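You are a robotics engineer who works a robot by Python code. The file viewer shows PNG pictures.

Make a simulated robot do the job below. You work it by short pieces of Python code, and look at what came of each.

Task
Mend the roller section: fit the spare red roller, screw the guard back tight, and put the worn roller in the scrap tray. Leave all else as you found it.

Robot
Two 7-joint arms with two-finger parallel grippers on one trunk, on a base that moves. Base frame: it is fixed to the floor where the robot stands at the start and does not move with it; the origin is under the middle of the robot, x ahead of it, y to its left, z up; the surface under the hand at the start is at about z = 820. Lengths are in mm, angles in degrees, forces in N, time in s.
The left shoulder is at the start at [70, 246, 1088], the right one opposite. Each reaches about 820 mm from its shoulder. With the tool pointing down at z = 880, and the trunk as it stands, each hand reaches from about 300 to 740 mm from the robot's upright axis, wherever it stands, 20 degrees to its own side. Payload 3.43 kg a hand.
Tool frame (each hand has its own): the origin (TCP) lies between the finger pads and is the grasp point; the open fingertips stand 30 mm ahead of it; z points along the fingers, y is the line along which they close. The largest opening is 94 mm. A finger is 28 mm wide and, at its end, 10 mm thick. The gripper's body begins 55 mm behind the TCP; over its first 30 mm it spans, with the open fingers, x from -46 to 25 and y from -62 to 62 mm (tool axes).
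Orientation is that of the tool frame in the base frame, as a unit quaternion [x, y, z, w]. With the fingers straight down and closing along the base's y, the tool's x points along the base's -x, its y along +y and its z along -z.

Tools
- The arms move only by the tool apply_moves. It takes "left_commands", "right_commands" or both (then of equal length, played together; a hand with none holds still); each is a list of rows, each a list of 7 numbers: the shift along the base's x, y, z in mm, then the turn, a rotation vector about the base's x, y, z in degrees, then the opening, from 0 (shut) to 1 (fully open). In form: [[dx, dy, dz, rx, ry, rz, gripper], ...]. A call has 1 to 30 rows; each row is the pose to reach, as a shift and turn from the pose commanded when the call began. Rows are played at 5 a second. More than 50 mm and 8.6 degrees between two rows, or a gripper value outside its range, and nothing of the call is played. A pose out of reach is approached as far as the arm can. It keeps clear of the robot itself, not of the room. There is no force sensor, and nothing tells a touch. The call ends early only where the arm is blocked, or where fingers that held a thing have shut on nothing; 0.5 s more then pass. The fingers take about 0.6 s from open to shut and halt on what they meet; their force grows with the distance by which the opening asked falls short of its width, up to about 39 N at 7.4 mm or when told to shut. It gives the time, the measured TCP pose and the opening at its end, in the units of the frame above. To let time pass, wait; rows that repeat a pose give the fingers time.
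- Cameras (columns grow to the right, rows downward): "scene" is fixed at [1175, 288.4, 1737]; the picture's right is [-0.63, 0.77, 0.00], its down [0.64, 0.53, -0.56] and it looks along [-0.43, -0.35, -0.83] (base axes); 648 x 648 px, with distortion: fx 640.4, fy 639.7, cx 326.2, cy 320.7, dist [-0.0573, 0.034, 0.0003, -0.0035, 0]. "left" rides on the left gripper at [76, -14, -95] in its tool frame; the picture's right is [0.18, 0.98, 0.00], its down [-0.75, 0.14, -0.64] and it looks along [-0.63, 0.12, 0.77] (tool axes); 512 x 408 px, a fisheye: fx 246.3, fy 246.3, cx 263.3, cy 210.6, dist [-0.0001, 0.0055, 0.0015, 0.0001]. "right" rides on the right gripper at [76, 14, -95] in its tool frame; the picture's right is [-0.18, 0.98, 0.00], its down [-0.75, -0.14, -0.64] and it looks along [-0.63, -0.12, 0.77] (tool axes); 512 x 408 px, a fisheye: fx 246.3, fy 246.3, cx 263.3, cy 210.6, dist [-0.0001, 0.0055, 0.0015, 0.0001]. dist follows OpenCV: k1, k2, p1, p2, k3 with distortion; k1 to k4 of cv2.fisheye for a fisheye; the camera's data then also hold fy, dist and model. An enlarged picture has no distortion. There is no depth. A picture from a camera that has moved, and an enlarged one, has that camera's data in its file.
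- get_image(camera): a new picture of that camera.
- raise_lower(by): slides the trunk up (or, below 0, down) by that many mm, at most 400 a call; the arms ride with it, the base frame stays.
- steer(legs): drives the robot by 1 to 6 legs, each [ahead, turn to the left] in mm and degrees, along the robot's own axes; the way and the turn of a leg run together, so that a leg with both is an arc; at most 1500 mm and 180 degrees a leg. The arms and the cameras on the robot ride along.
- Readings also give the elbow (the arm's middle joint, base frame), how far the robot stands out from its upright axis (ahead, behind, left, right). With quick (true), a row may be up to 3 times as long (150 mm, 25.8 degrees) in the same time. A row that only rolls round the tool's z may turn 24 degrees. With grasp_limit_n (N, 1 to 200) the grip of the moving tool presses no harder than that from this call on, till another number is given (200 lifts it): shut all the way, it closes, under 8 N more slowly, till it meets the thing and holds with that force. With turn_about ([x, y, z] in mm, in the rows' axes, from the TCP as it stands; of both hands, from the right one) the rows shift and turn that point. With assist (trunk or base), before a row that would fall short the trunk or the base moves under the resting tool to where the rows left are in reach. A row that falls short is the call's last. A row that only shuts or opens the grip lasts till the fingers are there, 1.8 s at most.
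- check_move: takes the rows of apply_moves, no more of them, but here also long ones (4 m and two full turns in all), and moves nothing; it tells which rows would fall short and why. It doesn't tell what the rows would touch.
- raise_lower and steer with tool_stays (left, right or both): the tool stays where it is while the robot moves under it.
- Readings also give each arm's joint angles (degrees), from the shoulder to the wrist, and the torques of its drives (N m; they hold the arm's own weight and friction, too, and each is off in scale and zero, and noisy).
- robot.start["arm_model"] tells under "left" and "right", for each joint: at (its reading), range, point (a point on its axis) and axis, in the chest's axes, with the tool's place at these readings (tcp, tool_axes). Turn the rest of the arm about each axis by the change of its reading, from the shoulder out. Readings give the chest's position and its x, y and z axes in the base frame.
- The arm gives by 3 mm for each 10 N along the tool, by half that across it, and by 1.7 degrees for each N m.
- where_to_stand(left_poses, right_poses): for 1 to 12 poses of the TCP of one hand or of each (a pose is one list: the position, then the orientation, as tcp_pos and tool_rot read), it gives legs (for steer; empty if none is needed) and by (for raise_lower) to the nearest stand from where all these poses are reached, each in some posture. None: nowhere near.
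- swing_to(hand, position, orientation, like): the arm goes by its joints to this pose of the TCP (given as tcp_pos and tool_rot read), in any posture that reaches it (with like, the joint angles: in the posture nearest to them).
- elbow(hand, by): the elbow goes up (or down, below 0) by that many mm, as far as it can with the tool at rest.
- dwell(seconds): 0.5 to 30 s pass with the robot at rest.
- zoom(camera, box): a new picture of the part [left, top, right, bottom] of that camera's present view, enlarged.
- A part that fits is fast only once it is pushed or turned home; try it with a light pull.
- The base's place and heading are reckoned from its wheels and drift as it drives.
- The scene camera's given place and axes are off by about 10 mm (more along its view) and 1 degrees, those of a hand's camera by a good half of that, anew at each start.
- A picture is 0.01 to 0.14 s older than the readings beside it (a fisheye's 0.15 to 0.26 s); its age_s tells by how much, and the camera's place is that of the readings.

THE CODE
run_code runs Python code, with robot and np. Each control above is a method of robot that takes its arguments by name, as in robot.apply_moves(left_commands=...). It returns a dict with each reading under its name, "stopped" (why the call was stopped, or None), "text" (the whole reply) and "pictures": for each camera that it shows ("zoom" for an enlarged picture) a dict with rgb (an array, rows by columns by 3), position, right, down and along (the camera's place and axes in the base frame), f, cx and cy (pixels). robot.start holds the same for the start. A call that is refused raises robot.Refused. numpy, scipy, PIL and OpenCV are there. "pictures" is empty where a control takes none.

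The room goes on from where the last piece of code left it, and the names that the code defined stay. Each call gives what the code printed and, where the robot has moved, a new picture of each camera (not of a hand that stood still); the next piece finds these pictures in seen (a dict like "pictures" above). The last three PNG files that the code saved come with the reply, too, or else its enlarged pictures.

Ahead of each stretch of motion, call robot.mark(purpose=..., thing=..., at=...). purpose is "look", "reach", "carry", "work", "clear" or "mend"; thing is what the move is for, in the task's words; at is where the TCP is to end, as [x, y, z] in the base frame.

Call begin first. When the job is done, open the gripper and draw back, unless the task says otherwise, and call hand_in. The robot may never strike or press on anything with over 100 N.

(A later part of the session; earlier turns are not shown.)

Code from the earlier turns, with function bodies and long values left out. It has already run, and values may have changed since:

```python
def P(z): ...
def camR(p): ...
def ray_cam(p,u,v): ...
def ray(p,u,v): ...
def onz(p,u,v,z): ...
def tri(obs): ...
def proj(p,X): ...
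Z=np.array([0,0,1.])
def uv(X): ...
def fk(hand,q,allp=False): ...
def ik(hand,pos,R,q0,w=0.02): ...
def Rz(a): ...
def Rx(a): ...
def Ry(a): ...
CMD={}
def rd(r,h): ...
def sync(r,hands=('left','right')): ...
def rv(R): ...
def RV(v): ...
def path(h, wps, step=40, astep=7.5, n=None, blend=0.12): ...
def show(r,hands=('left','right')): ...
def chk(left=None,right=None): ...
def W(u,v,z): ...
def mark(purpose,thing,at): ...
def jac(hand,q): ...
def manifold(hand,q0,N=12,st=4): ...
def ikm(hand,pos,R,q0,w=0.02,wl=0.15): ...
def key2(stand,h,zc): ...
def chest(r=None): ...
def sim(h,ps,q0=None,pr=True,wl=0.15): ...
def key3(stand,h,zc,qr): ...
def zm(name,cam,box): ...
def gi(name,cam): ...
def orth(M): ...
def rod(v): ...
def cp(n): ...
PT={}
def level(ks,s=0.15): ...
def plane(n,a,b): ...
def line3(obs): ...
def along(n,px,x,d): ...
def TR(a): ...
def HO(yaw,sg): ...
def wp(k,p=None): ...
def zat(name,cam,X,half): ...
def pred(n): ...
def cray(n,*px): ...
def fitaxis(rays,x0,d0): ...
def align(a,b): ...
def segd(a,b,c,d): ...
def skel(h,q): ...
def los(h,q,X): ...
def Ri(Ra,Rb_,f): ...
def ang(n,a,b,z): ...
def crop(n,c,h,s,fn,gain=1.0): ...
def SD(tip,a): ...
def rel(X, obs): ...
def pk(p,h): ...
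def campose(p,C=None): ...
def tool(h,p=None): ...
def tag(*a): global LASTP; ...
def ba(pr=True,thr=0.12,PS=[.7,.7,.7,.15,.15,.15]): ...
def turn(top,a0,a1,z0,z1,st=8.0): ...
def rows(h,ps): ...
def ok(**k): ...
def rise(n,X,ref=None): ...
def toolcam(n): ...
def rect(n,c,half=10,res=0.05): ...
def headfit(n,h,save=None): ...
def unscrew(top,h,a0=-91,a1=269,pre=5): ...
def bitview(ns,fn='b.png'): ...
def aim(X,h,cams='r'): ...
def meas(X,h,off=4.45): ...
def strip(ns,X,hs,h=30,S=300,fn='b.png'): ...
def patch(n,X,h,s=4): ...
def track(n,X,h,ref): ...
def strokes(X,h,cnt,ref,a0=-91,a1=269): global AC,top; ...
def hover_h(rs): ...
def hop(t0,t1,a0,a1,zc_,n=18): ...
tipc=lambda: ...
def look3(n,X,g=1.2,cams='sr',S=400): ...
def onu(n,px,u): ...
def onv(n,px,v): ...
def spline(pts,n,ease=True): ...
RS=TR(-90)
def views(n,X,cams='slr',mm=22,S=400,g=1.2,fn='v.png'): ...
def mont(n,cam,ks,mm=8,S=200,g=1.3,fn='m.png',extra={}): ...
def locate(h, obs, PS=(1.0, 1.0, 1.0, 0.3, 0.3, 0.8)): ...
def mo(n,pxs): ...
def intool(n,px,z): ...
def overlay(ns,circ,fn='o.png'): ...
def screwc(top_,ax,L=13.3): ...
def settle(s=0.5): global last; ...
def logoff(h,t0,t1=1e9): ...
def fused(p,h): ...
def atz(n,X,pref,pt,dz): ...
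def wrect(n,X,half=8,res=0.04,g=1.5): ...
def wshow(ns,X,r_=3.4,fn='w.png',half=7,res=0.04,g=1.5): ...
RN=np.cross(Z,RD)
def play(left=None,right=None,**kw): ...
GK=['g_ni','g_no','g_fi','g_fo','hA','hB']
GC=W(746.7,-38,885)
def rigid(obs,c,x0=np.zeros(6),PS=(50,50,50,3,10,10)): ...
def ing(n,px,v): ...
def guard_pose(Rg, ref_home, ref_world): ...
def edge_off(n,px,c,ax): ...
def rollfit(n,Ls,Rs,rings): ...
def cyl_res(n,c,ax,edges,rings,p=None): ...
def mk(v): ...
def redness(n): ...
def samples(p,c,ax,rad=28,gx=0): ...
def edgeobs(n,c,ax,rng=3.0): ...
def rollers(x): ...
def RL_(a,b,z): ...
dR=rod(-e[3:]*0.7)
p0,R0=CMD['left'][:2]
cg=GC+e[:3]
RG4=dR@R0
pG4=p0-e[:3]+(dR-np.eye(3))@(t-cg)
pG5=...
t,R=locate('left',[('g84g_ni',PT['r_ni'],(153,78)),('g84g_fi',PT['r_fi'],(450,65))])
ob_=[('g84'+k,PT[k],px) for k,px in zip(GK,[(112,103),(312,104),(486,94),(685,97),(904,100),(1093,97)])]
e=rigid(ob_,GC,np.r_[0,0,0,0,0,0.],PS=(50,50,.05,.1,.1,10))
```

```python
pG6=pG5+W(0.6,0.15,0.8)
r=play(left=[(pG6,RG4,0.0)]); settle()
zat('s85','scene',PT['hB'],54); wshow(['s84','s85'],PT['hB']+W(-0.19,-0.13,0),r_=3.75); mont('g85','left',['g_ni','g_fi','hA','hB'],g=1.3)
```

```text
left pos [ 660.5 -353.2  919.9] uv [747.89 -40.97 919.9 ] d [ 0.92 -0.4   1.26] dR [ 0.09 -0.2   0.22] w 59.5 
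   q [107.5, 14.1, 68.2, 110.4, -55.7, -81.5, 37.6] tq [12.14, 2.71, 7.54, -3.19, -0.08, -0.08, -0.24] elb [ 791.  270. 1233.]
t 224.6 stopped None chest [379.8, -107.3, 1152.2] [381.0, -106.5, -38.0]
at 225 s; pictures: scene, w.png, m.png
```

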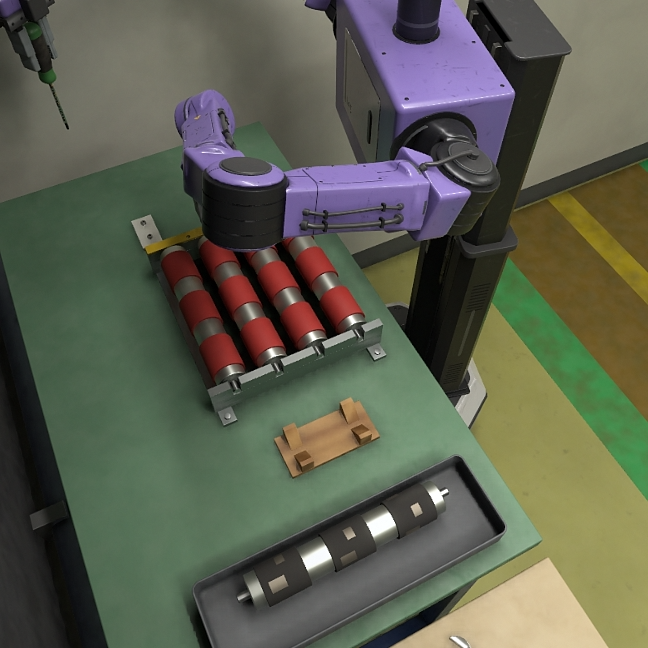

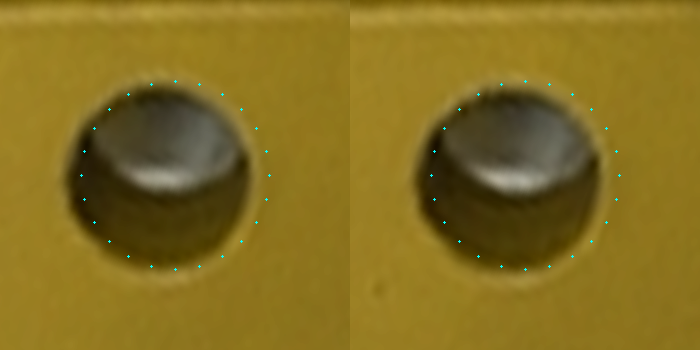

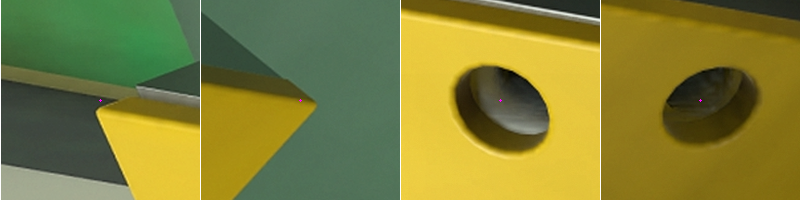

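```python
pG6=pG6+W(0.7,0.0,0.6)
r=play(left=[(pG6,RG4,0.0)]); settle()
zat('s86','scene',PT['hB'],54); wshow(['s85','s86'],PT['hB']+W(-0.19,-0.13,0),r_=3.75); mont('g86','left',['g_ni','g_fi','hA','hB'],g=1.3)
```

```text
left pos [ 660.8 -353.7  919.3] uv [748.37 -41.29 919.3 ] d [ 0.59 -0.61  0.06] dR [-0.1  -0.33 -0.  ] w 59.5 
   q [107.6, 14.3, 68.2, 110.5, -55.8, -81.5, 37.4] tq [13.41, 2.99, 8.1, -3.15, 0.0, -0.09, -0.11] elb [ 794.  269. 1231.]
t 225.7 stopped None chest [379.9, -107.5, 1152.2] [381.0, -106.5, -38.0]
at 226 s; pictures: scene, w.png, m.png
```

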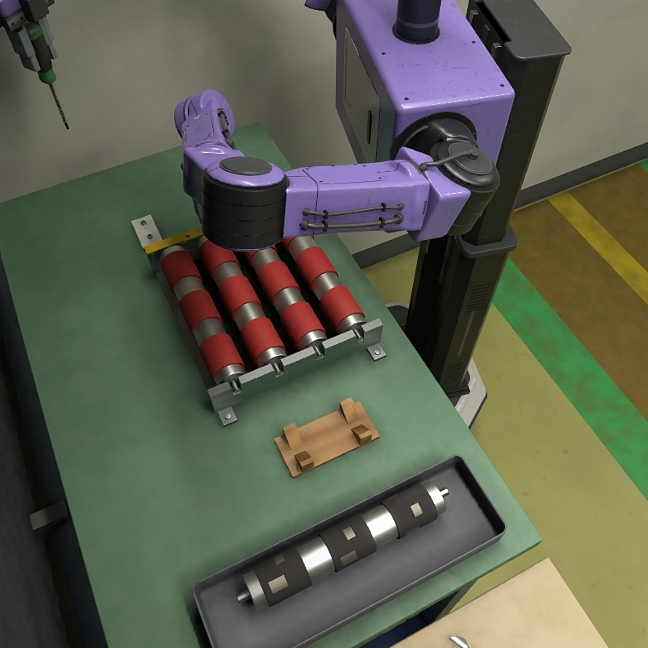

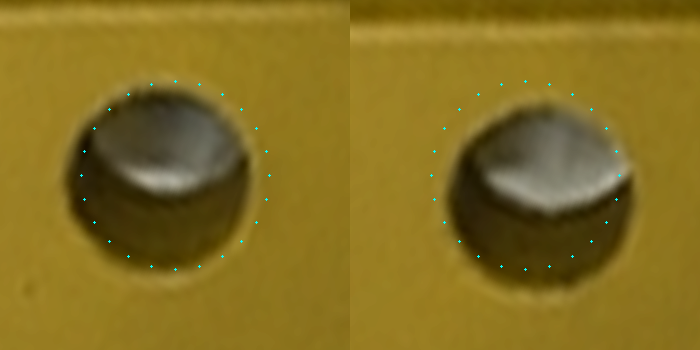

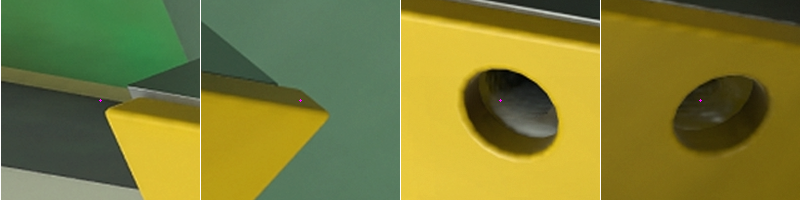

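```python
pG6=pG6+W(-0.62,0.3,0)
r=play(left=[(pG6,RG4,0.0),(pG6-0.7*Z,RG4,0.0)]); settle()
zat('s87','scene',PT['hB'],54); wshow(['s86','s87'],PT['hB']+W(-0.19,-0.13,0),r_=3.75); mont('g87','left',['g_ni','g_fi','hA','hB'],g=1.3)
```

```text
left pos [ 660.6 -352.6  920. ] uv [747.72 -40.38 920.  ] d [ 0.82 -0.04  1.46] dR [-0.1  -0.33 -0.  ] w 59.5 
   q [107.6, 14.2, 68.2, 110.5, -55.8, -81.4, 37.5] tq [12.06, 3.54, 7.94, -2.81, 0.1, -0.04, -0.18] elb [ 797.  266. 1228.]
t 226.9 stopped None chest [379.9, -107.5, 1152.3] [381.0, -106.5, -38.0]
at 227 s; pictures: scene, w.png, m.png
```

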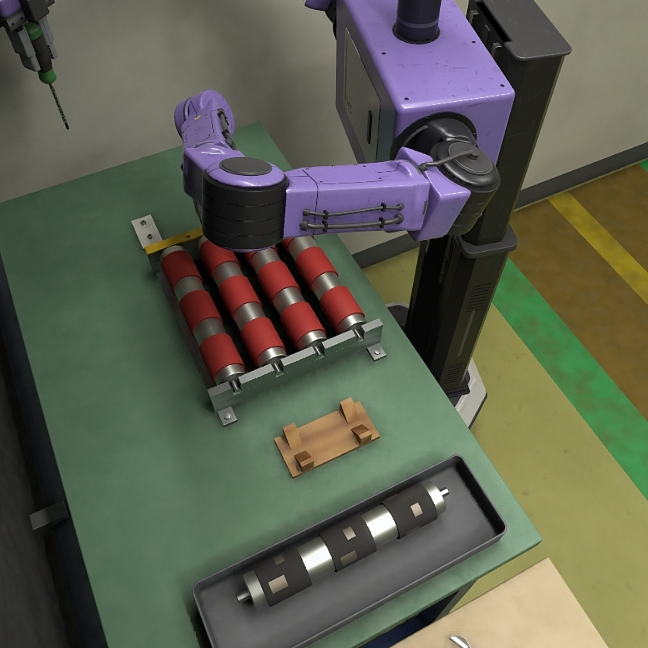

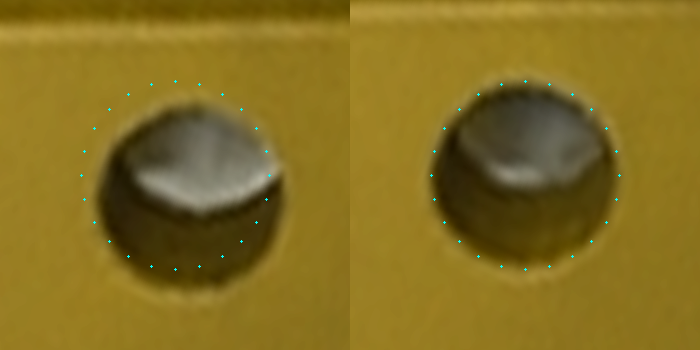

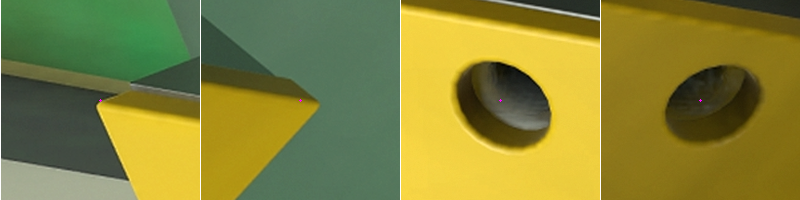

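```python
for k,px in (('h1',(119,72)),('h2',(175,189))): print(k,onv('S65b',px,uv(PT[k])[1]))
p0=CMD['left'][0]; RS2=rod(W(-0.15,0.25,0))@RG4; print(uv(rv(RS2@RS.T)))
E2=W(0.6,0.2,0.6); tg=PT['h2']+Z*(30+12)-E2
Pp,s=spline([p0,p0+W(2,-1,26),W(810,-75,950),tg+W(-6,3,26),tg],12)
gs=np.interp(np.arange(12),[3,9],[0.8,0.24])
pl=[(p0,RG4,0.78)]+[(p,RS2,float(g)) for p,g in zip(Pp,gs)]
for p,R,g in pl: print(uv(p-30*Z).round(),round(g*94),end='; ')
if ok(left=pl):
    mark('reach','guard screw',tg); r=play(left=pl); settle()
    views('88',PT['h2']+[0,0,6],cams='sl',g=1.3); mont('m88','left',['b_nl','b_fl','g_fi','g_fo','f_fr'],g=1.1)
    zat('s88h','scene',PT['hB'],54); zat('l88h','left',PT['hB'],20); wshow(['s88h','l88h'],PT['hB']+W(-0.19,-0.13,0),r_=3.75)
```

```text
h1 [ 877.05 -157.92  834.22]
h2 [ 876.18 -117.85  833.19]
[0.16 0.5  0.19]
[747. -41. 889.] 73; [747. -41. 900.] 75; [749. -41. 913.] 75; [755. -45. 917.] 75; [774. -55. 919.] 75; [799. -69. 920.] 66; [819. -80. 919.] 58; [837. -93. 908.] 49; [ 854. -104.  893.] 40; [ 865. -112.  876.] 31; [ 872. -116.  861.] 23; [ 875. -117.  848.] 23; [ 877. -118.  839.] 23; every row is in reach
left pos [ 744.9 -478.8  868.9] uv [ 877.46 -119.13  868.9 ] d [ 0.23 -1.3   0.24] dR [ 0.22 -0.43  0.06] w 22.3 
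   q [92.7, -1.4, 69.5, 66.6, -53.4, -86.6, 14.1] tq [15.45, 2.18, 7.3, -2.72, 0.05, -0.14, -0.16] elb [ 790.  187. 1154.]
t 230.8 stopped None chest [380.9, -108.4, 1151.7] [381.0, -106.5, -38.0]
at 231 s; pictures: scene, left, v.png, m.png, w.png
```

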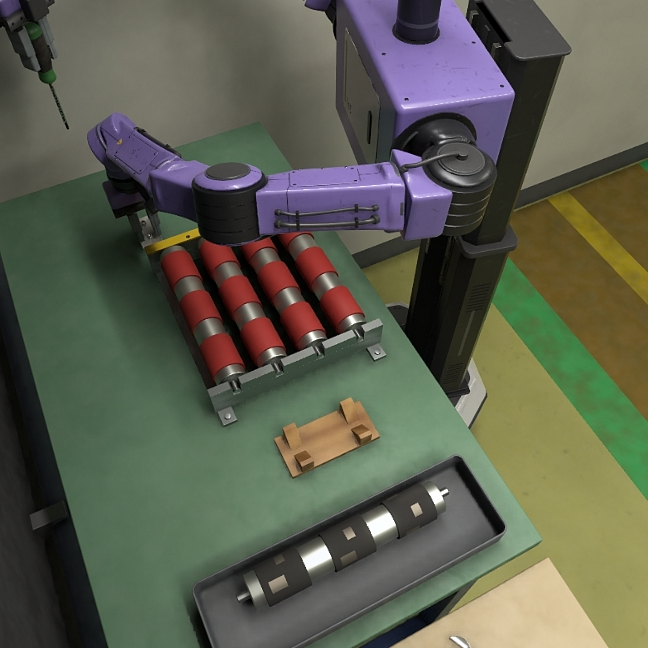

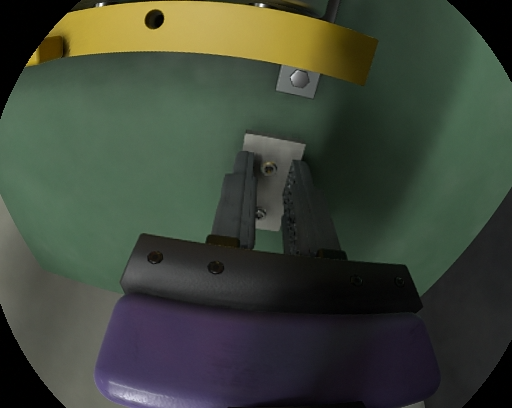

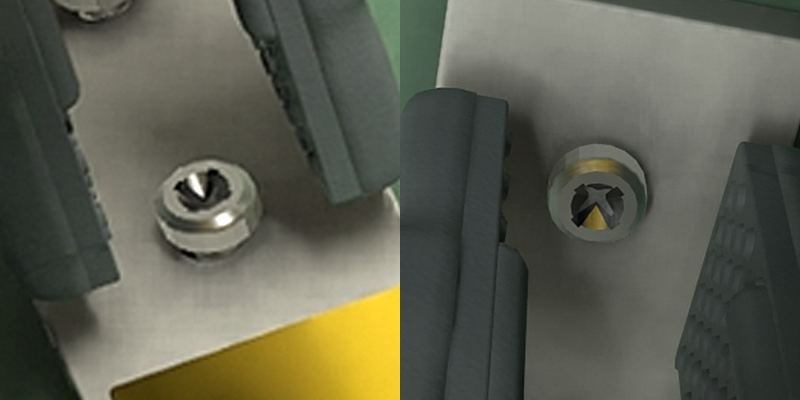

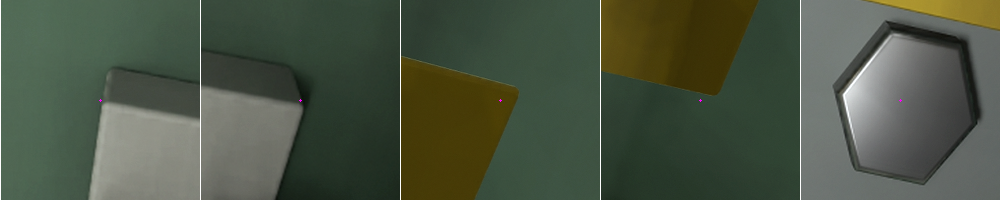

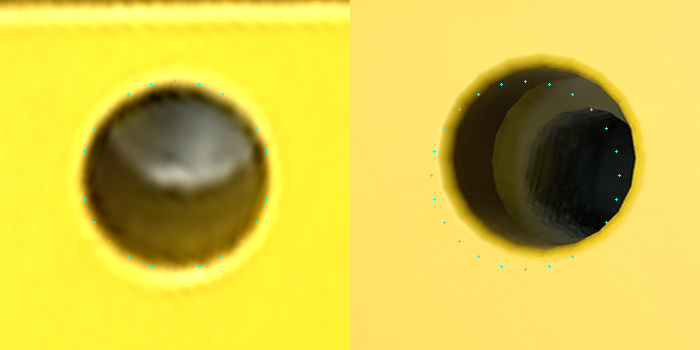

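```python
t,R=locate('left',mo('m88',[(102,101),(303,107),(519,88),(718,96),(908,104)]))
hd=onz(cp('L88'),596,206,833.3); print(uv(hd),R.T@(hd-t),uv(onz(cp('S88'),202,188,833.3)))
pk2=CMD['left'][0]+(hd-(t+R[:,2]*25.0)); print(uv(pk2))
mark('reach','guard screw',pk2)
r=play(left=path('left',[(pk2,RS2,0.22)],step=8)+[(pk2,RS2,0.0)],grasp_limit_n=15)
if 7<r['left_gripper_width']<12:
    mark('carry','guard screw',PT['hB']+43*Z); r=play(left=[(pk2+[0,0,z],RS2,0.0) for z in (2,6,12,22)])
    views('89',PT['h2']+[0,0,22],cams='sl',g=1.5,mm=14)
```

```text
corr [-0.29 -0.44 -1.55  0.21 -0.15  0.37] res mm [0.06 0.21 0.31 0.24 0.32]
true-cmd uv [ 0.63 -1.29 -1.25] rot uv [ 0.44 -0.22  0.29] at tips [ 0.74 -1.06 -1.25]
[ 876.76 -118.15  833.3 ] [ 0.84 -0.39 34.12] [ 876.57 -119.41  833.3 ]
[ 876.26 -117.12  859.55]
left pos [ 743.8 -477.9  861.3] uv [ 876.08 -118.78  861.3 ] d [-0.86 -1.43  1.75] dR [-0.29 -0.49  0.06] w 9.9 
   q [92.2, -1.4, 68.8, 66.9, -54.6, -85.0, 14.0] tq [16.04, 2.54, 6.75, -2.94, 0.01, -0.01, -0.2] elb [ 787.  190. 1152.]
t 233.4 stopped None chest [380.7, -108.3, 1151.7] [381.0, -106.5, -38.0]
left pos [ 744.9 -477.9  881.9] uv [ 877.08 -118.32  881.9 ] d [ 0.24 -1.43  0.35] dR [-0.23 -0.58  0.06] w 9.9 
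   q [94.9, -0.7, 69.2, 68.4, -52.2, -86.6, 14.8] tq [16.15, 2.17, 7.31, -3.55, 0.19, -0.15, -0.24] elb [ 790.  189. 1166.]
t 234.7 stopped None chest [380.6, -108.4, 1151.7] [381.0, -106.5, -38.0]
at 235 s; pictures: scene, left, v.png
```

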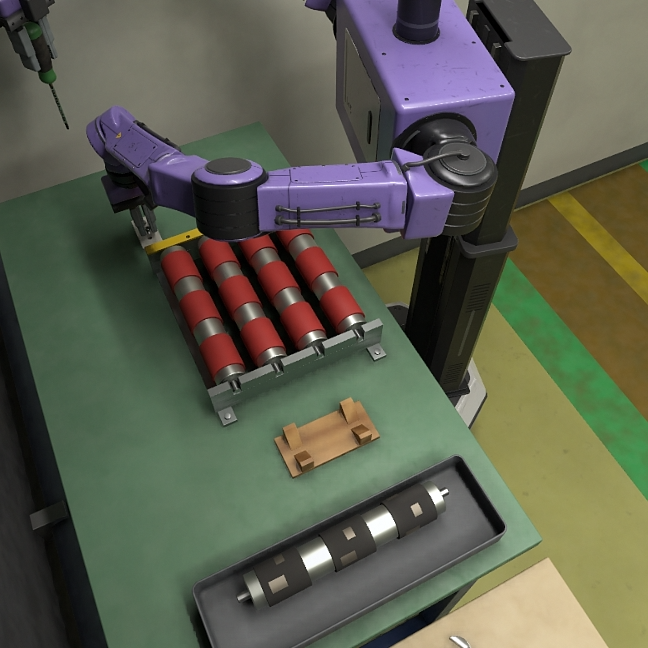

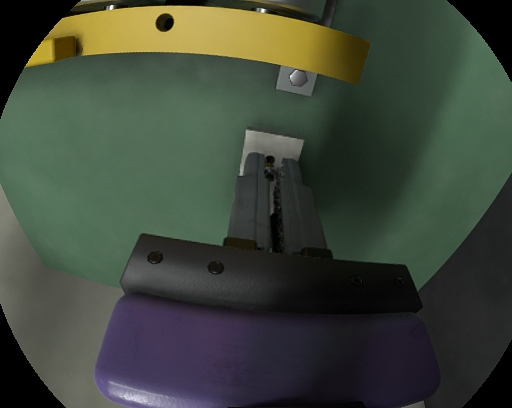

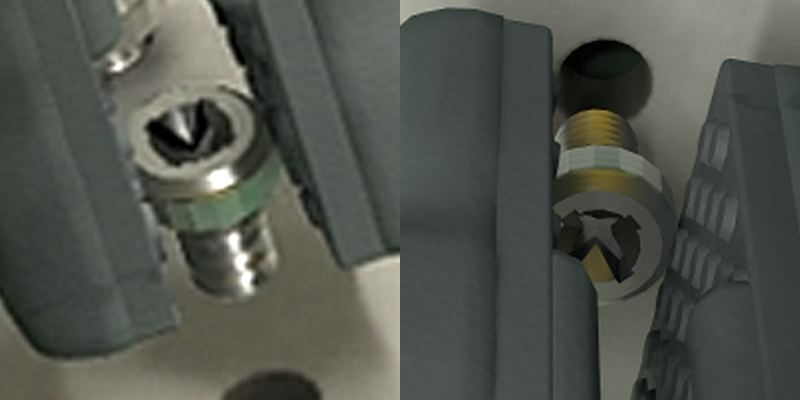

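```python
print(intool('L89',(601,244),25)); ST=intool('L89',(595,142),39); print(ST)
XB=PT['hB']+W(-0.19,-0.13,0)
tg=XB+2.2*Z-RS2@ST-W(0.7,-0.3,0.6); p0=CMD['left'][0]
Pp,s=spline([p0,p0+W(-8,10,36),tg+W(22,-32,14),tg+W(2,-3,9),tg],10)
pl=[(p,RS2,0.0) for p in Pp]
for p in Pp: print(uv(p+RS2@ST).round(),end='')
if ok(left=pl):
    mark('carry','guard screw',tg); r=play(left=pl); settle()
    views('90',XB+[0,0,4],cams='sl',g=1.4,mm=14); mont('m90','left',['g_ni','g_no','g_fi','g_fo','hA'],g=1.1); wshow(['s90','l90'],XB,r_=3.75)
```

```text
[ 0.99 -0.02 25.  ]
[ 0.77 -0.17 39.  ]
[ 875. -115.  851.][ 873. -113.  863.][ 869. -108.  875.][ 863. -100.  886.][853. -86. 895.][843. -71. 900.][833. -57. 900.][824. -43. 898.][819. -37. 894.][818. -35. 887.]every row is in reach
left pos [ 726.2 -379.8  927.5] uv [818.67 -37.31 927.5 ] d [-0.44 -1.4   1.81] dR [ 0.09 -0.24  0.06] w 9.9 
   q [105.3, 17.1, 68.8, 100.0, -52.7, -85.4, 26.1] tq [13.28, 3.07, 7.79, -3.52, 0.11, 0.0, -0.25] elb [ 794.  280. 1214.]
t 237.1 stopped None chest [381.3, -108.0, 1152.3] [381.0, -106.5, -38.0]
at 238 s; pictures: scene, left, v.png, m.png, w.png
```

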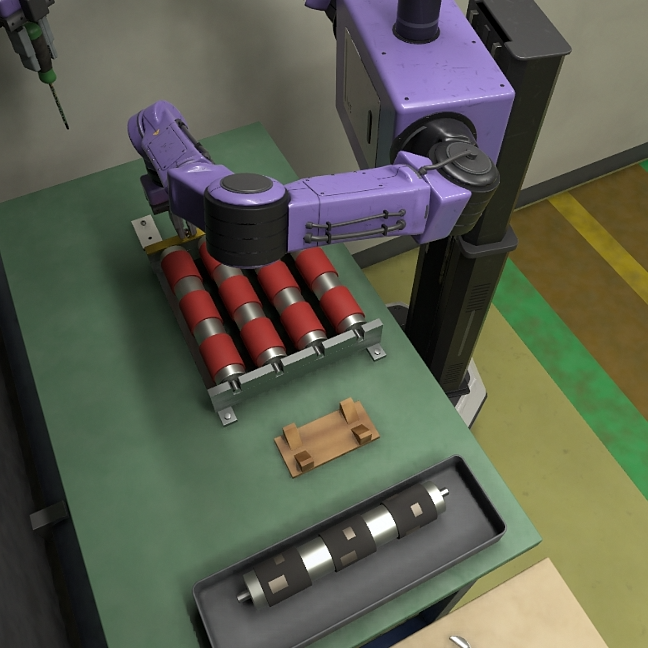

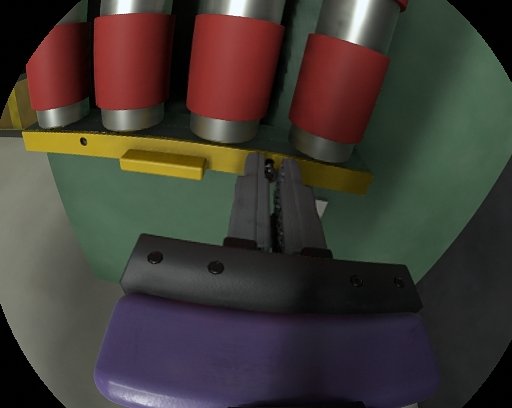

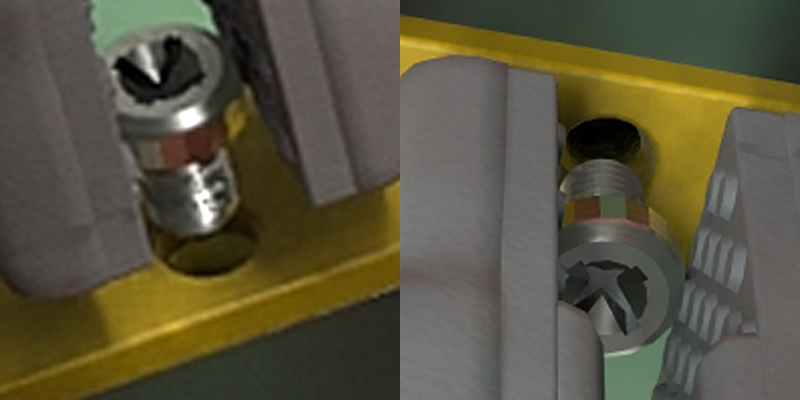

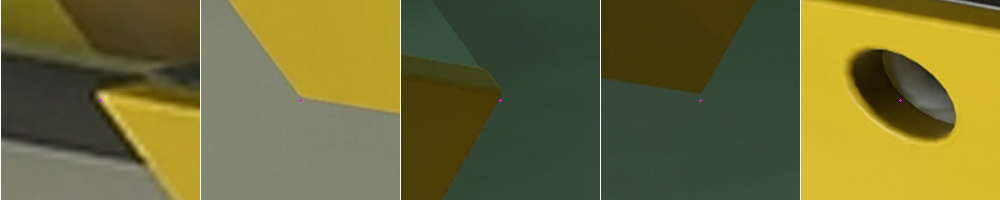

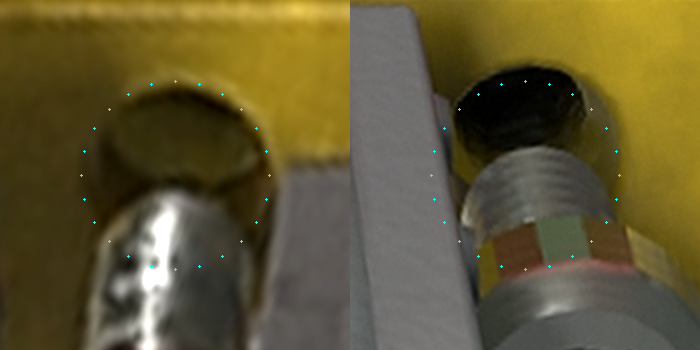

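```python
t,R=locate('left',mo('m90',[(96,94),(302,98),(503,91),(701,94),(902,95)])); print('tip',uv(t+R@ST-XB))
p1=CMD['left'][0]+W(-0.1,0.8,0)
r=play(left=[(p1+z*Z,RS2,0.0) for z in (-0.8,-2.5,-4.5)]); settle()
views('91',XB+[0,0,4],cams='sl',g=1.5,mm=14); wshow(['s91','l91'],XB,r_=3.75,g=1.8)
```

```text
corr [-0.27 -0.33  0.29 -0.04 -0.04 -0.04] res mm [0.17 0.15 0.15 0.13 0.08]
true-cmd uv [ 0.65 -1.16  0.87] rot uv [ 0.13 -0.2  -0.12] at tips [ 0.75 -1.09  0.87]
tip [ 0.09 -0.77  2.47]
left pos [ 727.8 -377.6  922.5] uv [819.19 -34.64 922.5 ] d [0.92 0.03 1.31] dR [ 0.09 -0.24  0.06] w 9.9 
   q [105.0, 17.1, 68.4, 100.3, -53.5, -84.8, 26.1] tq [13.53, 2.29, 7.85, -2.93, 0.12, 0.02, -0.22] elb [ 801.  284. 1217.]
t 238.5 stopped None chest [381.2, -107.9, 1152.3] [381.0, -106.5, -38.0]
at 239 s; pictures: scene, left, v.png, w.png
```

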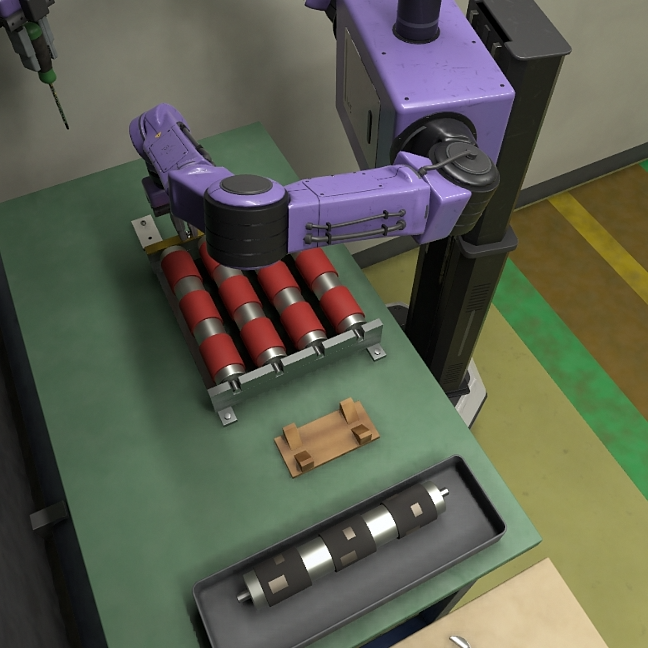

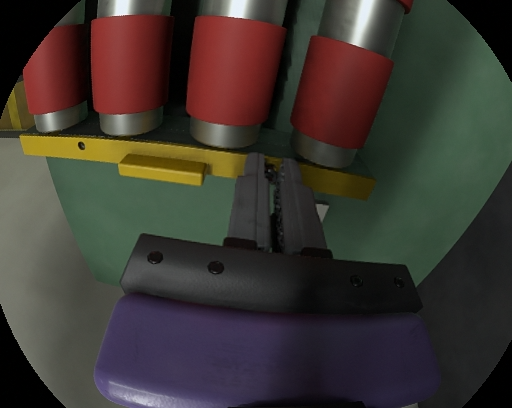

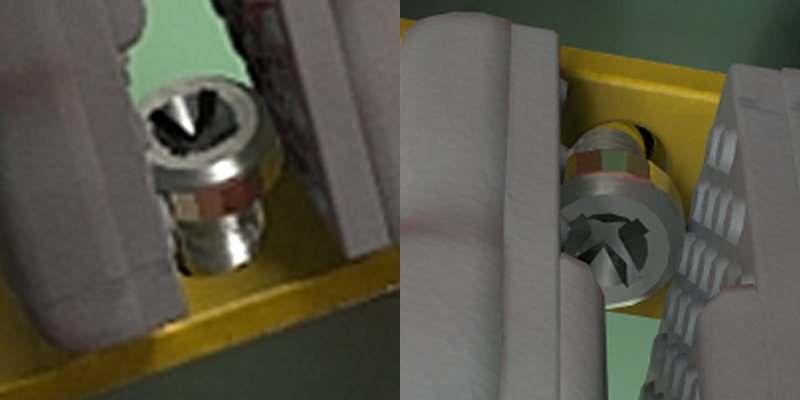

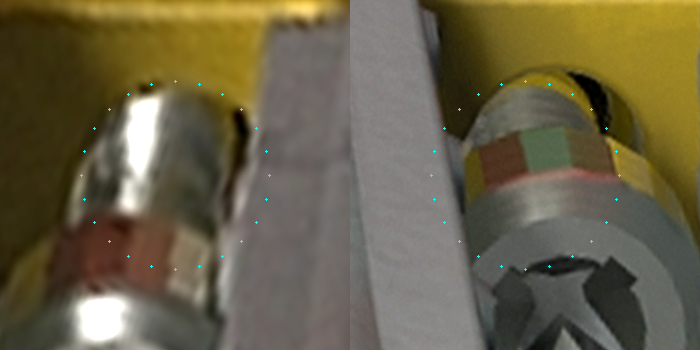

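```python
p1=CMD['left'][0]+W(0.45,0,0)
r=play(left=[(p1+z*Z,RS2,0.0) for z in (-0.5,-2.0,-3.6)]); settle()
views('92',XB+[0,0,4],cams='sl',g=1.5,mm=14); strip(['s28','s92'],PT['sB'],[5,5]); print(track('s92',PT['sB'],5,('s28',5)))
```

```text
left pos [ 727.7 -378.1  921.4] uv [819.31 -35.14 921.4 ] d [ 0.41 -0.28  3.81] dR [ 0.09 -0.24  0.06] w 9.9 
   q [104.7, 17.0, 68.2, 100.0, -53.7, -84.5, 25.8] tq [11.91, 1.48, 6.66, -3.24, 0.07, 0.21, -0.26] elb [ 800.  282. 1216.]
t 239.8 stopped None chest [380.9, -107.5, 1152.4] [381.0, -106.5, -38.0]
(np.float64(15.69), np.float64(2.28), 57.5)
at 240 s; pictures: scene, v.png, b.png
```

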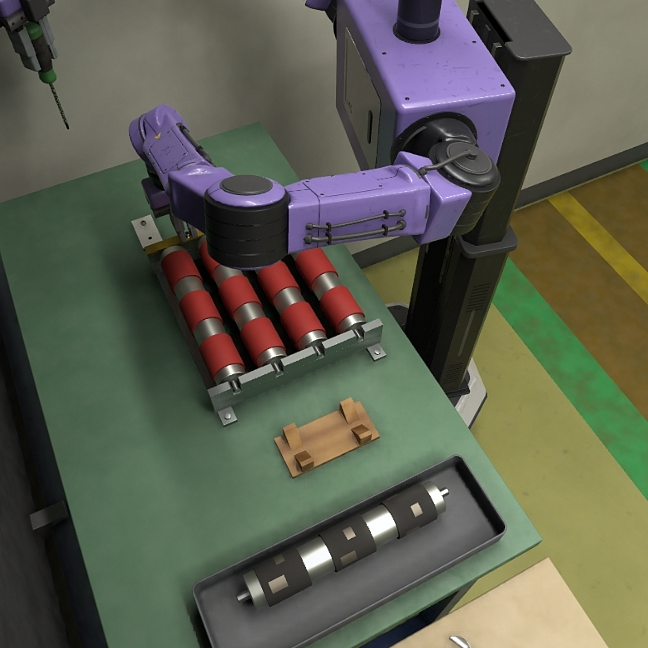

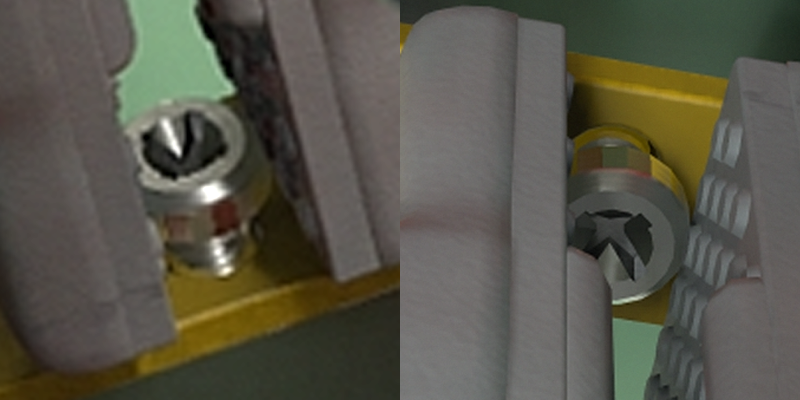

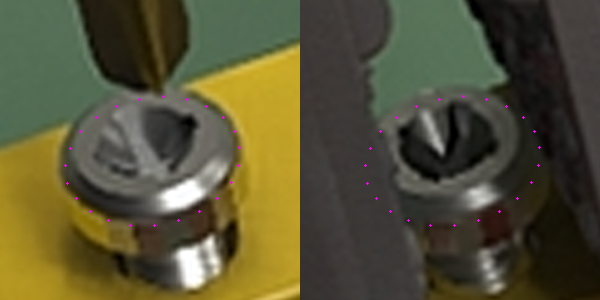

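```python
p0=CMD['left'][0]; tg=PT['h1']+Z*(30+12)-W(0.7,-0.5,-0.8)
Pp,s=spline([p0+2*Z,p0+W(2,-3,20),p0+W(28,-60,14),tg+W(-4,10,24),tg],11)
pl=[(p0+1*Z,RS2,0.22)]+[(p,RS2,0.24) for p in Pp]
for p,R,g in pl: print(uv(p-30*Z).round(),end='; ')
if ok(left=pl):
    mark('reach','guard screw',tg); r=play(left=pl); settle()
    views('93',PT['h1']+[0,0,6],cams='sl',g=1.3); mont('m93','left',['b_nl','b_fl','h2','f_fr'],g=1.1)
    zat('s93h','scene',PT['hB'],54); strip(['s28','s93h'],PT['sB'],[5,5]); print(track('s93h',PT['sB'],5,('s28',5)))
```

```text
[819. -35. 889.]; [820. -36. 900.]; [821. -39. 908.]; [826. -50. 907.]; [835. -70. 905.]; [845. -92. 902.]; [ 854. -110.  896.]; [ 863. -127.  885.]; [ 870. -141.  872.]; [ 874. -150.  860.]; [ 876. -155.  848.]; [ 877. -157.  840.]; every row is in reach
left pos [ 728.3 -514.7  870.9] uv [ 877.59 -158.68  870.9 ] d [ 0.22 -1.5   0.84] dR [ 0.25 -0.27  0.16] w 23.1 
   q [91.3, -10.7, 69.2, 53.7, -49.9, -88.7, 11.5] tq [15.3, 1.48, 5.64, -3.2, 0.04, 0.03, -0.24] elb [ 768.  144. 1149.]
t 243.2 stopped None chest [379.7, -107.6, 1152.8] [381.0, -106.5, -38.0]
(np.float64(5.14), np.float64(0.05), 35.5)
at 244 s; pictures: scene, left, v.png, m.png, b.png
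```

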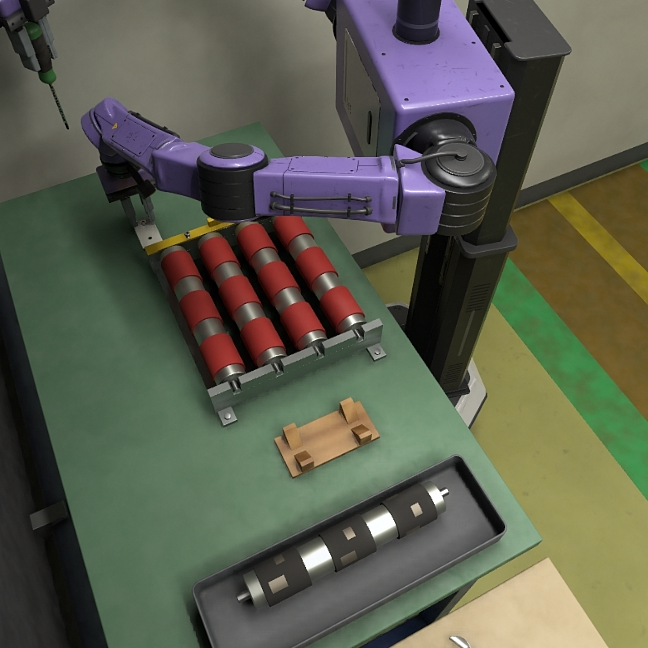

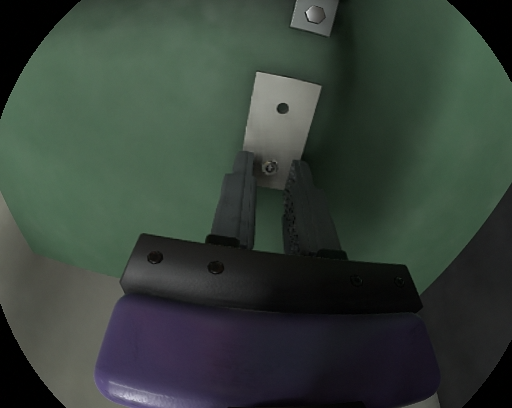

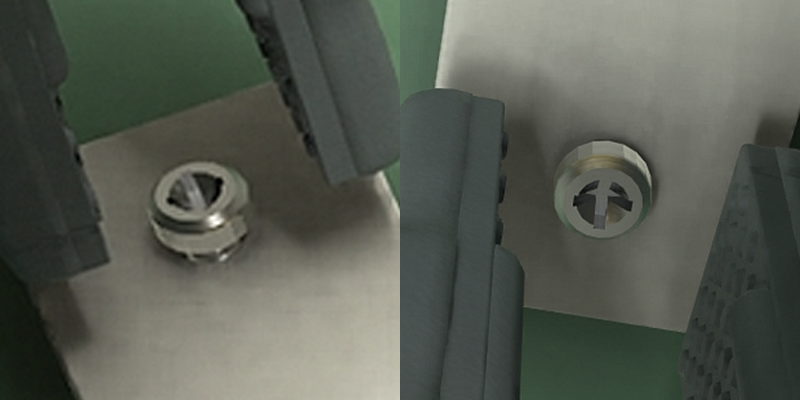

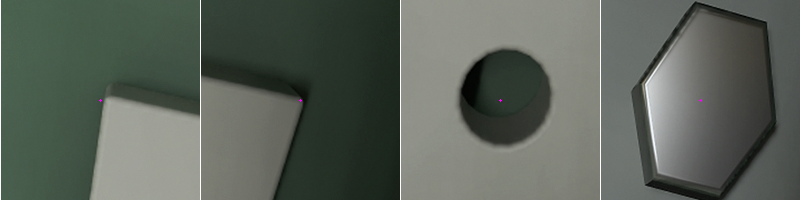

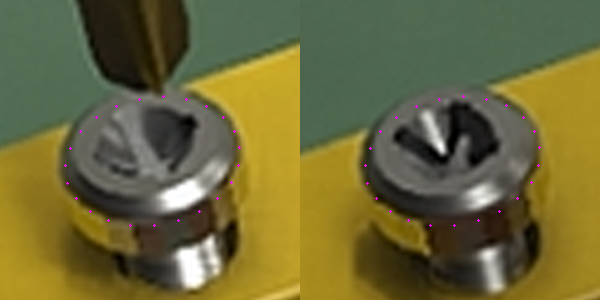

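```python
t,R=locate('left',mo('m93',[(104,95),(303,101),(506,98),(709,103)]))
hd=onz(cp('L93'),602,202,833.3); print(uv(hd),R.T@(hd-t),uv(onz(cp('S93'),195,190,833.3)))
pk1=CMD['left'][0]+(hd-(t+R[:,2]*25.0)); print(uv(pk1))
mark('reach','guard screw',pk1)
r=play(left=path('left',[(pk1,RS2,0.22)],step=8)+[(pk1,RS2,0.0)],grasp_limit_n=15)
if 7<r['left_gripper_width']<12:
    mark('carry','guard screw',PT['hA']+43*Z); r=play(left=[(pk1+[0,0,z],RS2,0.0) for z in (2,6,12,22)])
    views('94',PT['h1']+[0,0,22],cams='sl',g=1.5,mm=14)
    tg=PT['hA']+41*Z; p0=CMD['left'][0]; Pp,s=spline([p0,p0+W(-40,16,42),tg+W(50,-48,16),tg+W(3,-4,9),tg],12)
    qs=sim('left',[(p,RS2,0) for p in Pp[2::3]]); print(los('left',qs[-1],PT['hA']))
```

```text
corr [-0.06 -0.13  0.22  0.   -0.01  0.41] res mm [0.19 0.11 0.19 0.12]
true-cmd uv [ 0.64 -0.91  0.9 ] rot uv [ 0.15 -0.19  0.36] at tips [ 0.74 -0.83  0.9 ]
[ 877.75 -158.35  833.3 ] [-0.23  0.57 37.65] [ 877.51 -159.56  833.3 ]
[ 877.25 -157.57  857.4 ]
left pos [ 728.4 -515.7  858. ] uv [ 878.1  -159.55  858.  ] d [-0.07 -2.15  0.6 ] dR [ 0.09 -0.24  0.16] w 10.0 
   q [89.9, -11.5, 68.2, 52.1, -50.7, -87.3, 10.3] tq [15.51, 0.63, 5.87, -3.37, 0.13, 0.08, -0.18] elb [ 763.  142. 1140.]
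t 245.7 stopped None chest [379.7, -107.3, 1152.8] [381.0, -106.5, -38.0]
left pos [ 728.5 -515.8  880.1] uv [ 878.23 -159.6   880.1 ] d [ 0.03 -2.25  0.7 ] dR [ 0.09 -0.24  0.16] w 10.0 
   q [91.5, -10.2, 70.6, 54.3, -50.3, -90.0, 12.3] tq [16.18, 1.4, 6.69, -3.65, 0.22, -0.12, -0.25] elb [ 769.  146. 1150.]
t 247.1 stopped None chest [380.2, -107.4, 1152.5] [381.0, -106.5, -38.0]
[ 845. -145.  917.] [ 98.  -4.  72.  69. -48. -90.  20.] 0.0 el [ 780.  175. 1184.]
[ 774. -113.  938.] [105.   2.  72.  91. -49. -87.  32.] 0.0 el [ 786.  209. 1219.]
[704. -66. 941.] [110.   8.  71. 111. -52. -82.  43.] 0.0 el [ 785.  239. 1244.]
[675. -36. 926.] [111.  11.  70. 120. -57. -78.  48.] 0.0 el [ 787.  253. 1246.]
[30, 36, 78, 8]
at 247 s; pictures: scene, left, v.png
```

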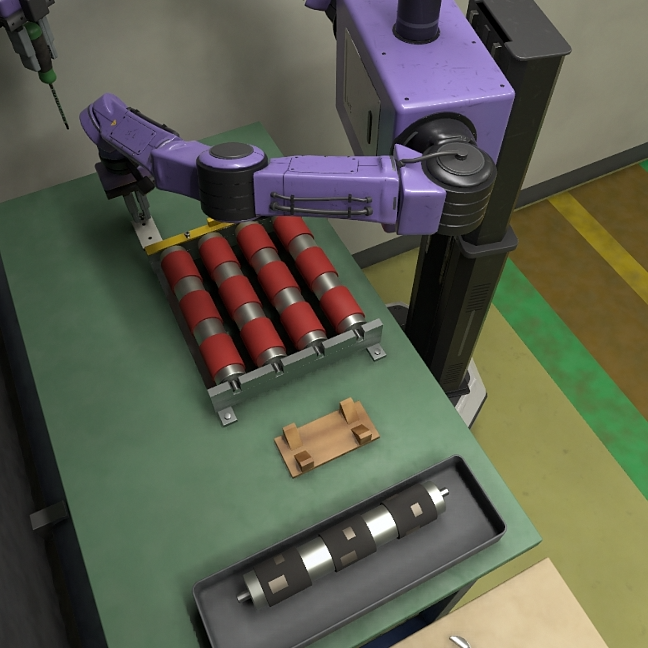

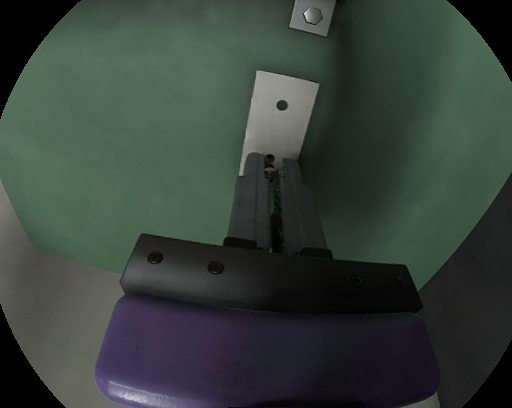

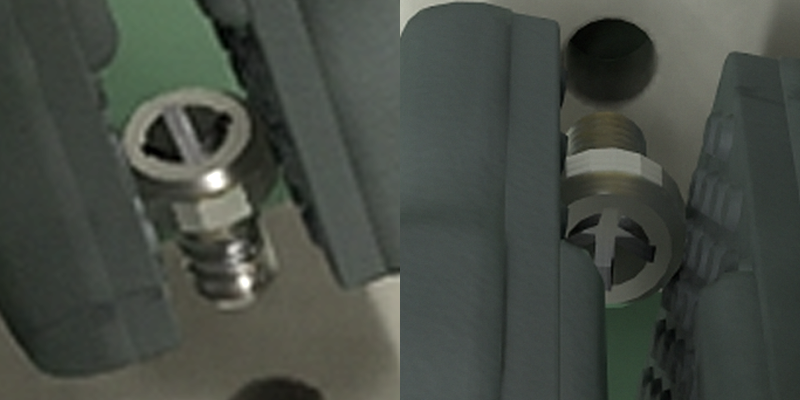

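```python
print(intool('L94',(609,246),24.5)); ST=intool('L94',(603,143),38.5); print(ST)
XA=PT['hA'].copy()
tg=XA+2.2*Z-RS2@ST-W(0.2,-0.6,0.9); p0=CMD['left'][0]
Pp,s=spline([p0,p0+W(-40,16,42),tg+W(50,-52,18),tg+W(3,-4,9),tg],12)
pl=[(p,RS2,0.0) for p in Pp]
for p in Pp: print(uv(p+RS2@ST).round(),end='')
if ok(left=pl):
    mark('carry','guard screw',tg); r=play(left=pl); settle()
    views('95',XA+[0,0,4],cams='sl',g=1.4,mm=14); mont('m95','left',['g_ni','g_no','g_fi','g_fo'],g=1.1); wshow(['s95','l95'],XA,r_=3.75)
```

```text
[ 0.43  0.17 24.5 ]
[ 0.33 -0.01 38.5 ]
[ 870. -155.  851.][ 859. -150.  865.][ 844. -144.  879.][ 825. -136.  887.][ 800. -126.  894.][ 772. -115.  900.][ 745. -101.  903.][723. -85. 904.][703. -67. 903.][687. -50. 900.][678. -39. 896.][675. -35. 886.]every row is in reach
left pos [ 594.9 -318.8  925.2] uv [673.89 -37.52 925.2 ] d [-1.86 -1.38  0.3 ] dR [ 0.09 -0.24  0.06] w 10.0 
   q [111.5, 10.3, 69.2, 120.1, -56.3, -77.7, 48.4] tq [11.07, 4.03, 6.91, -2.89, 0.16, 0.02, -0.21] elb [ 784.  252. 1249.]
t 250.1 stopped None chest [380.2, -107.3, 1152.6] [381.0, -106.5, -38.0]
at 251 s; pictures: scene, left, v.png, m.png, w.png
```

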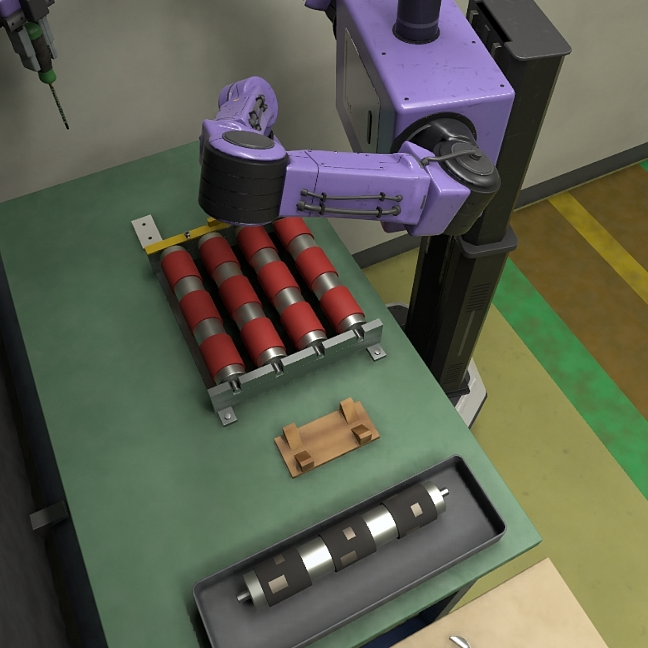

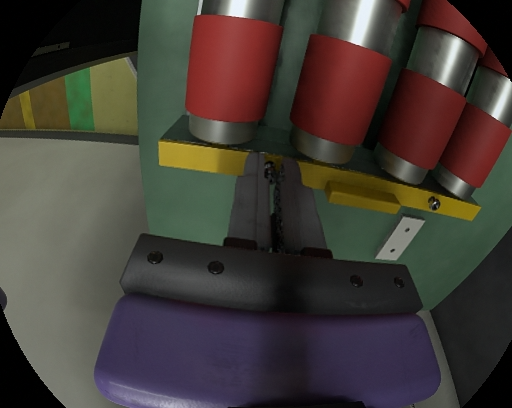

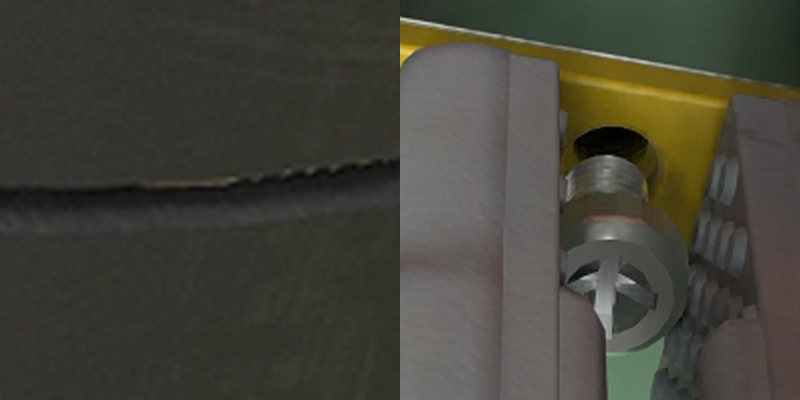

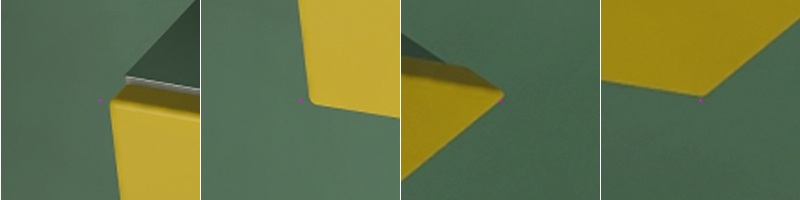

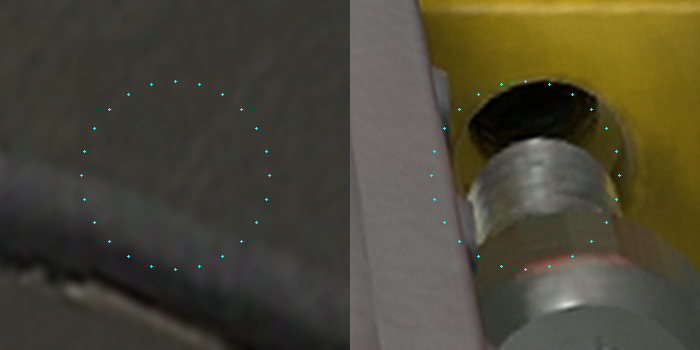

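```python
t,R=locate('left',mo('m95',[(109,101),(311,104),(505,95),(702,97)])); d_=uv(t+R@ST-XA); print('tip',d_)
hh=d_[2]; du=-0.2-0.13*hh; dv=-1.5+0.57*hh; print(du,dv)
p1=CMD['left'][0]+W(-du,-dv,0)
r=play(left=[(p1+z*Z,RS2,0.0) for z in (-0.6,-hh,-hh-2)]); settle()
views('96',XA+[0,0,4],cams='l',g=1.5,mm=14); wshow(['l96'],XA,r_=3.75,g=1.8)
```

```text
corr [-0.5   0.37  0.34  0.01 -0.03 -0.08] res mm [0.13 0.17 0.13 0.14]
true-cmd uv [-0.22 -0.73  0.82] rot uv [ 0.17 -0.21 -0.12] at tips [-0.11 -0.64  0.82]
tip [-0.28 -0.01  2.12]
-0.4751662447706133 -0.2935018498519266
left pos [ 597.2 -318.7  922.3] uv [675.94 -36.45 922.3 ] d [-0.11 -1.34  1.52] dR [ 0.09 -0.24  0.06] w 10.0 
   q [111.2, 10.3, 68.7, 120.0, -57.0, -77.3, 48.2] tq [10.3, 3.41, 6.81, -3.14, 0.09, 0.05, -0.22] elb [ 785.  250. 1245.]
t 251.7 stopped None chest [380.2, -107.3, 1152.6] [381.0, -106.5, -38.0]
at 252 s; pictures: scene, left, v.png, w.png
```

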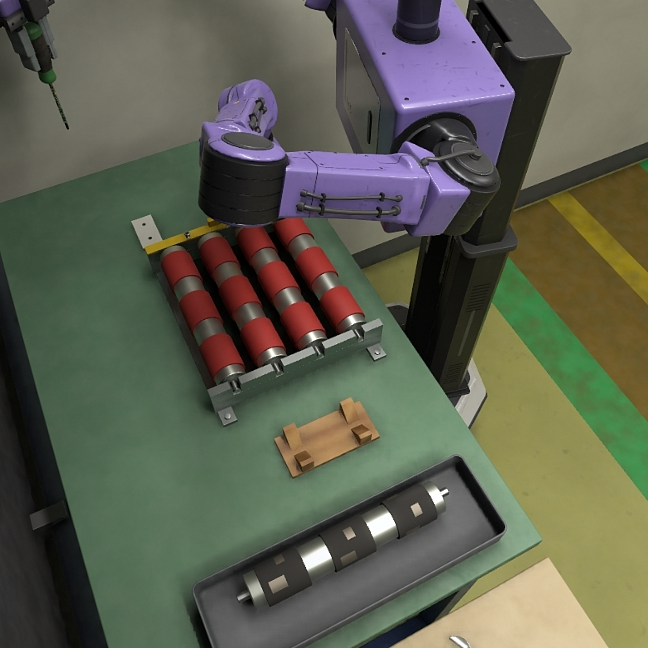

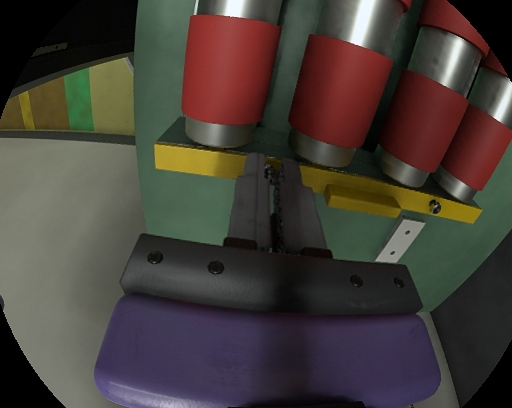

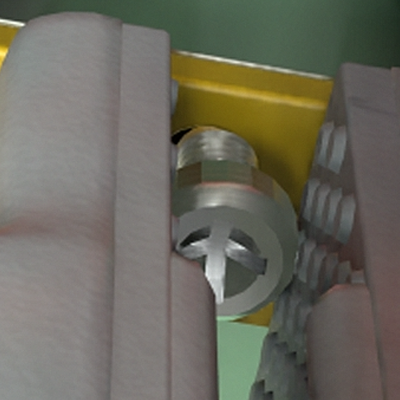

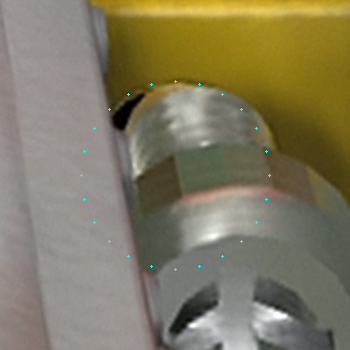

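```python
mont('m96','left',['g_ni','g_no','g_fi','g_fo'],g=1.1)
```

```text
at 252 s; pictures: m.png
```

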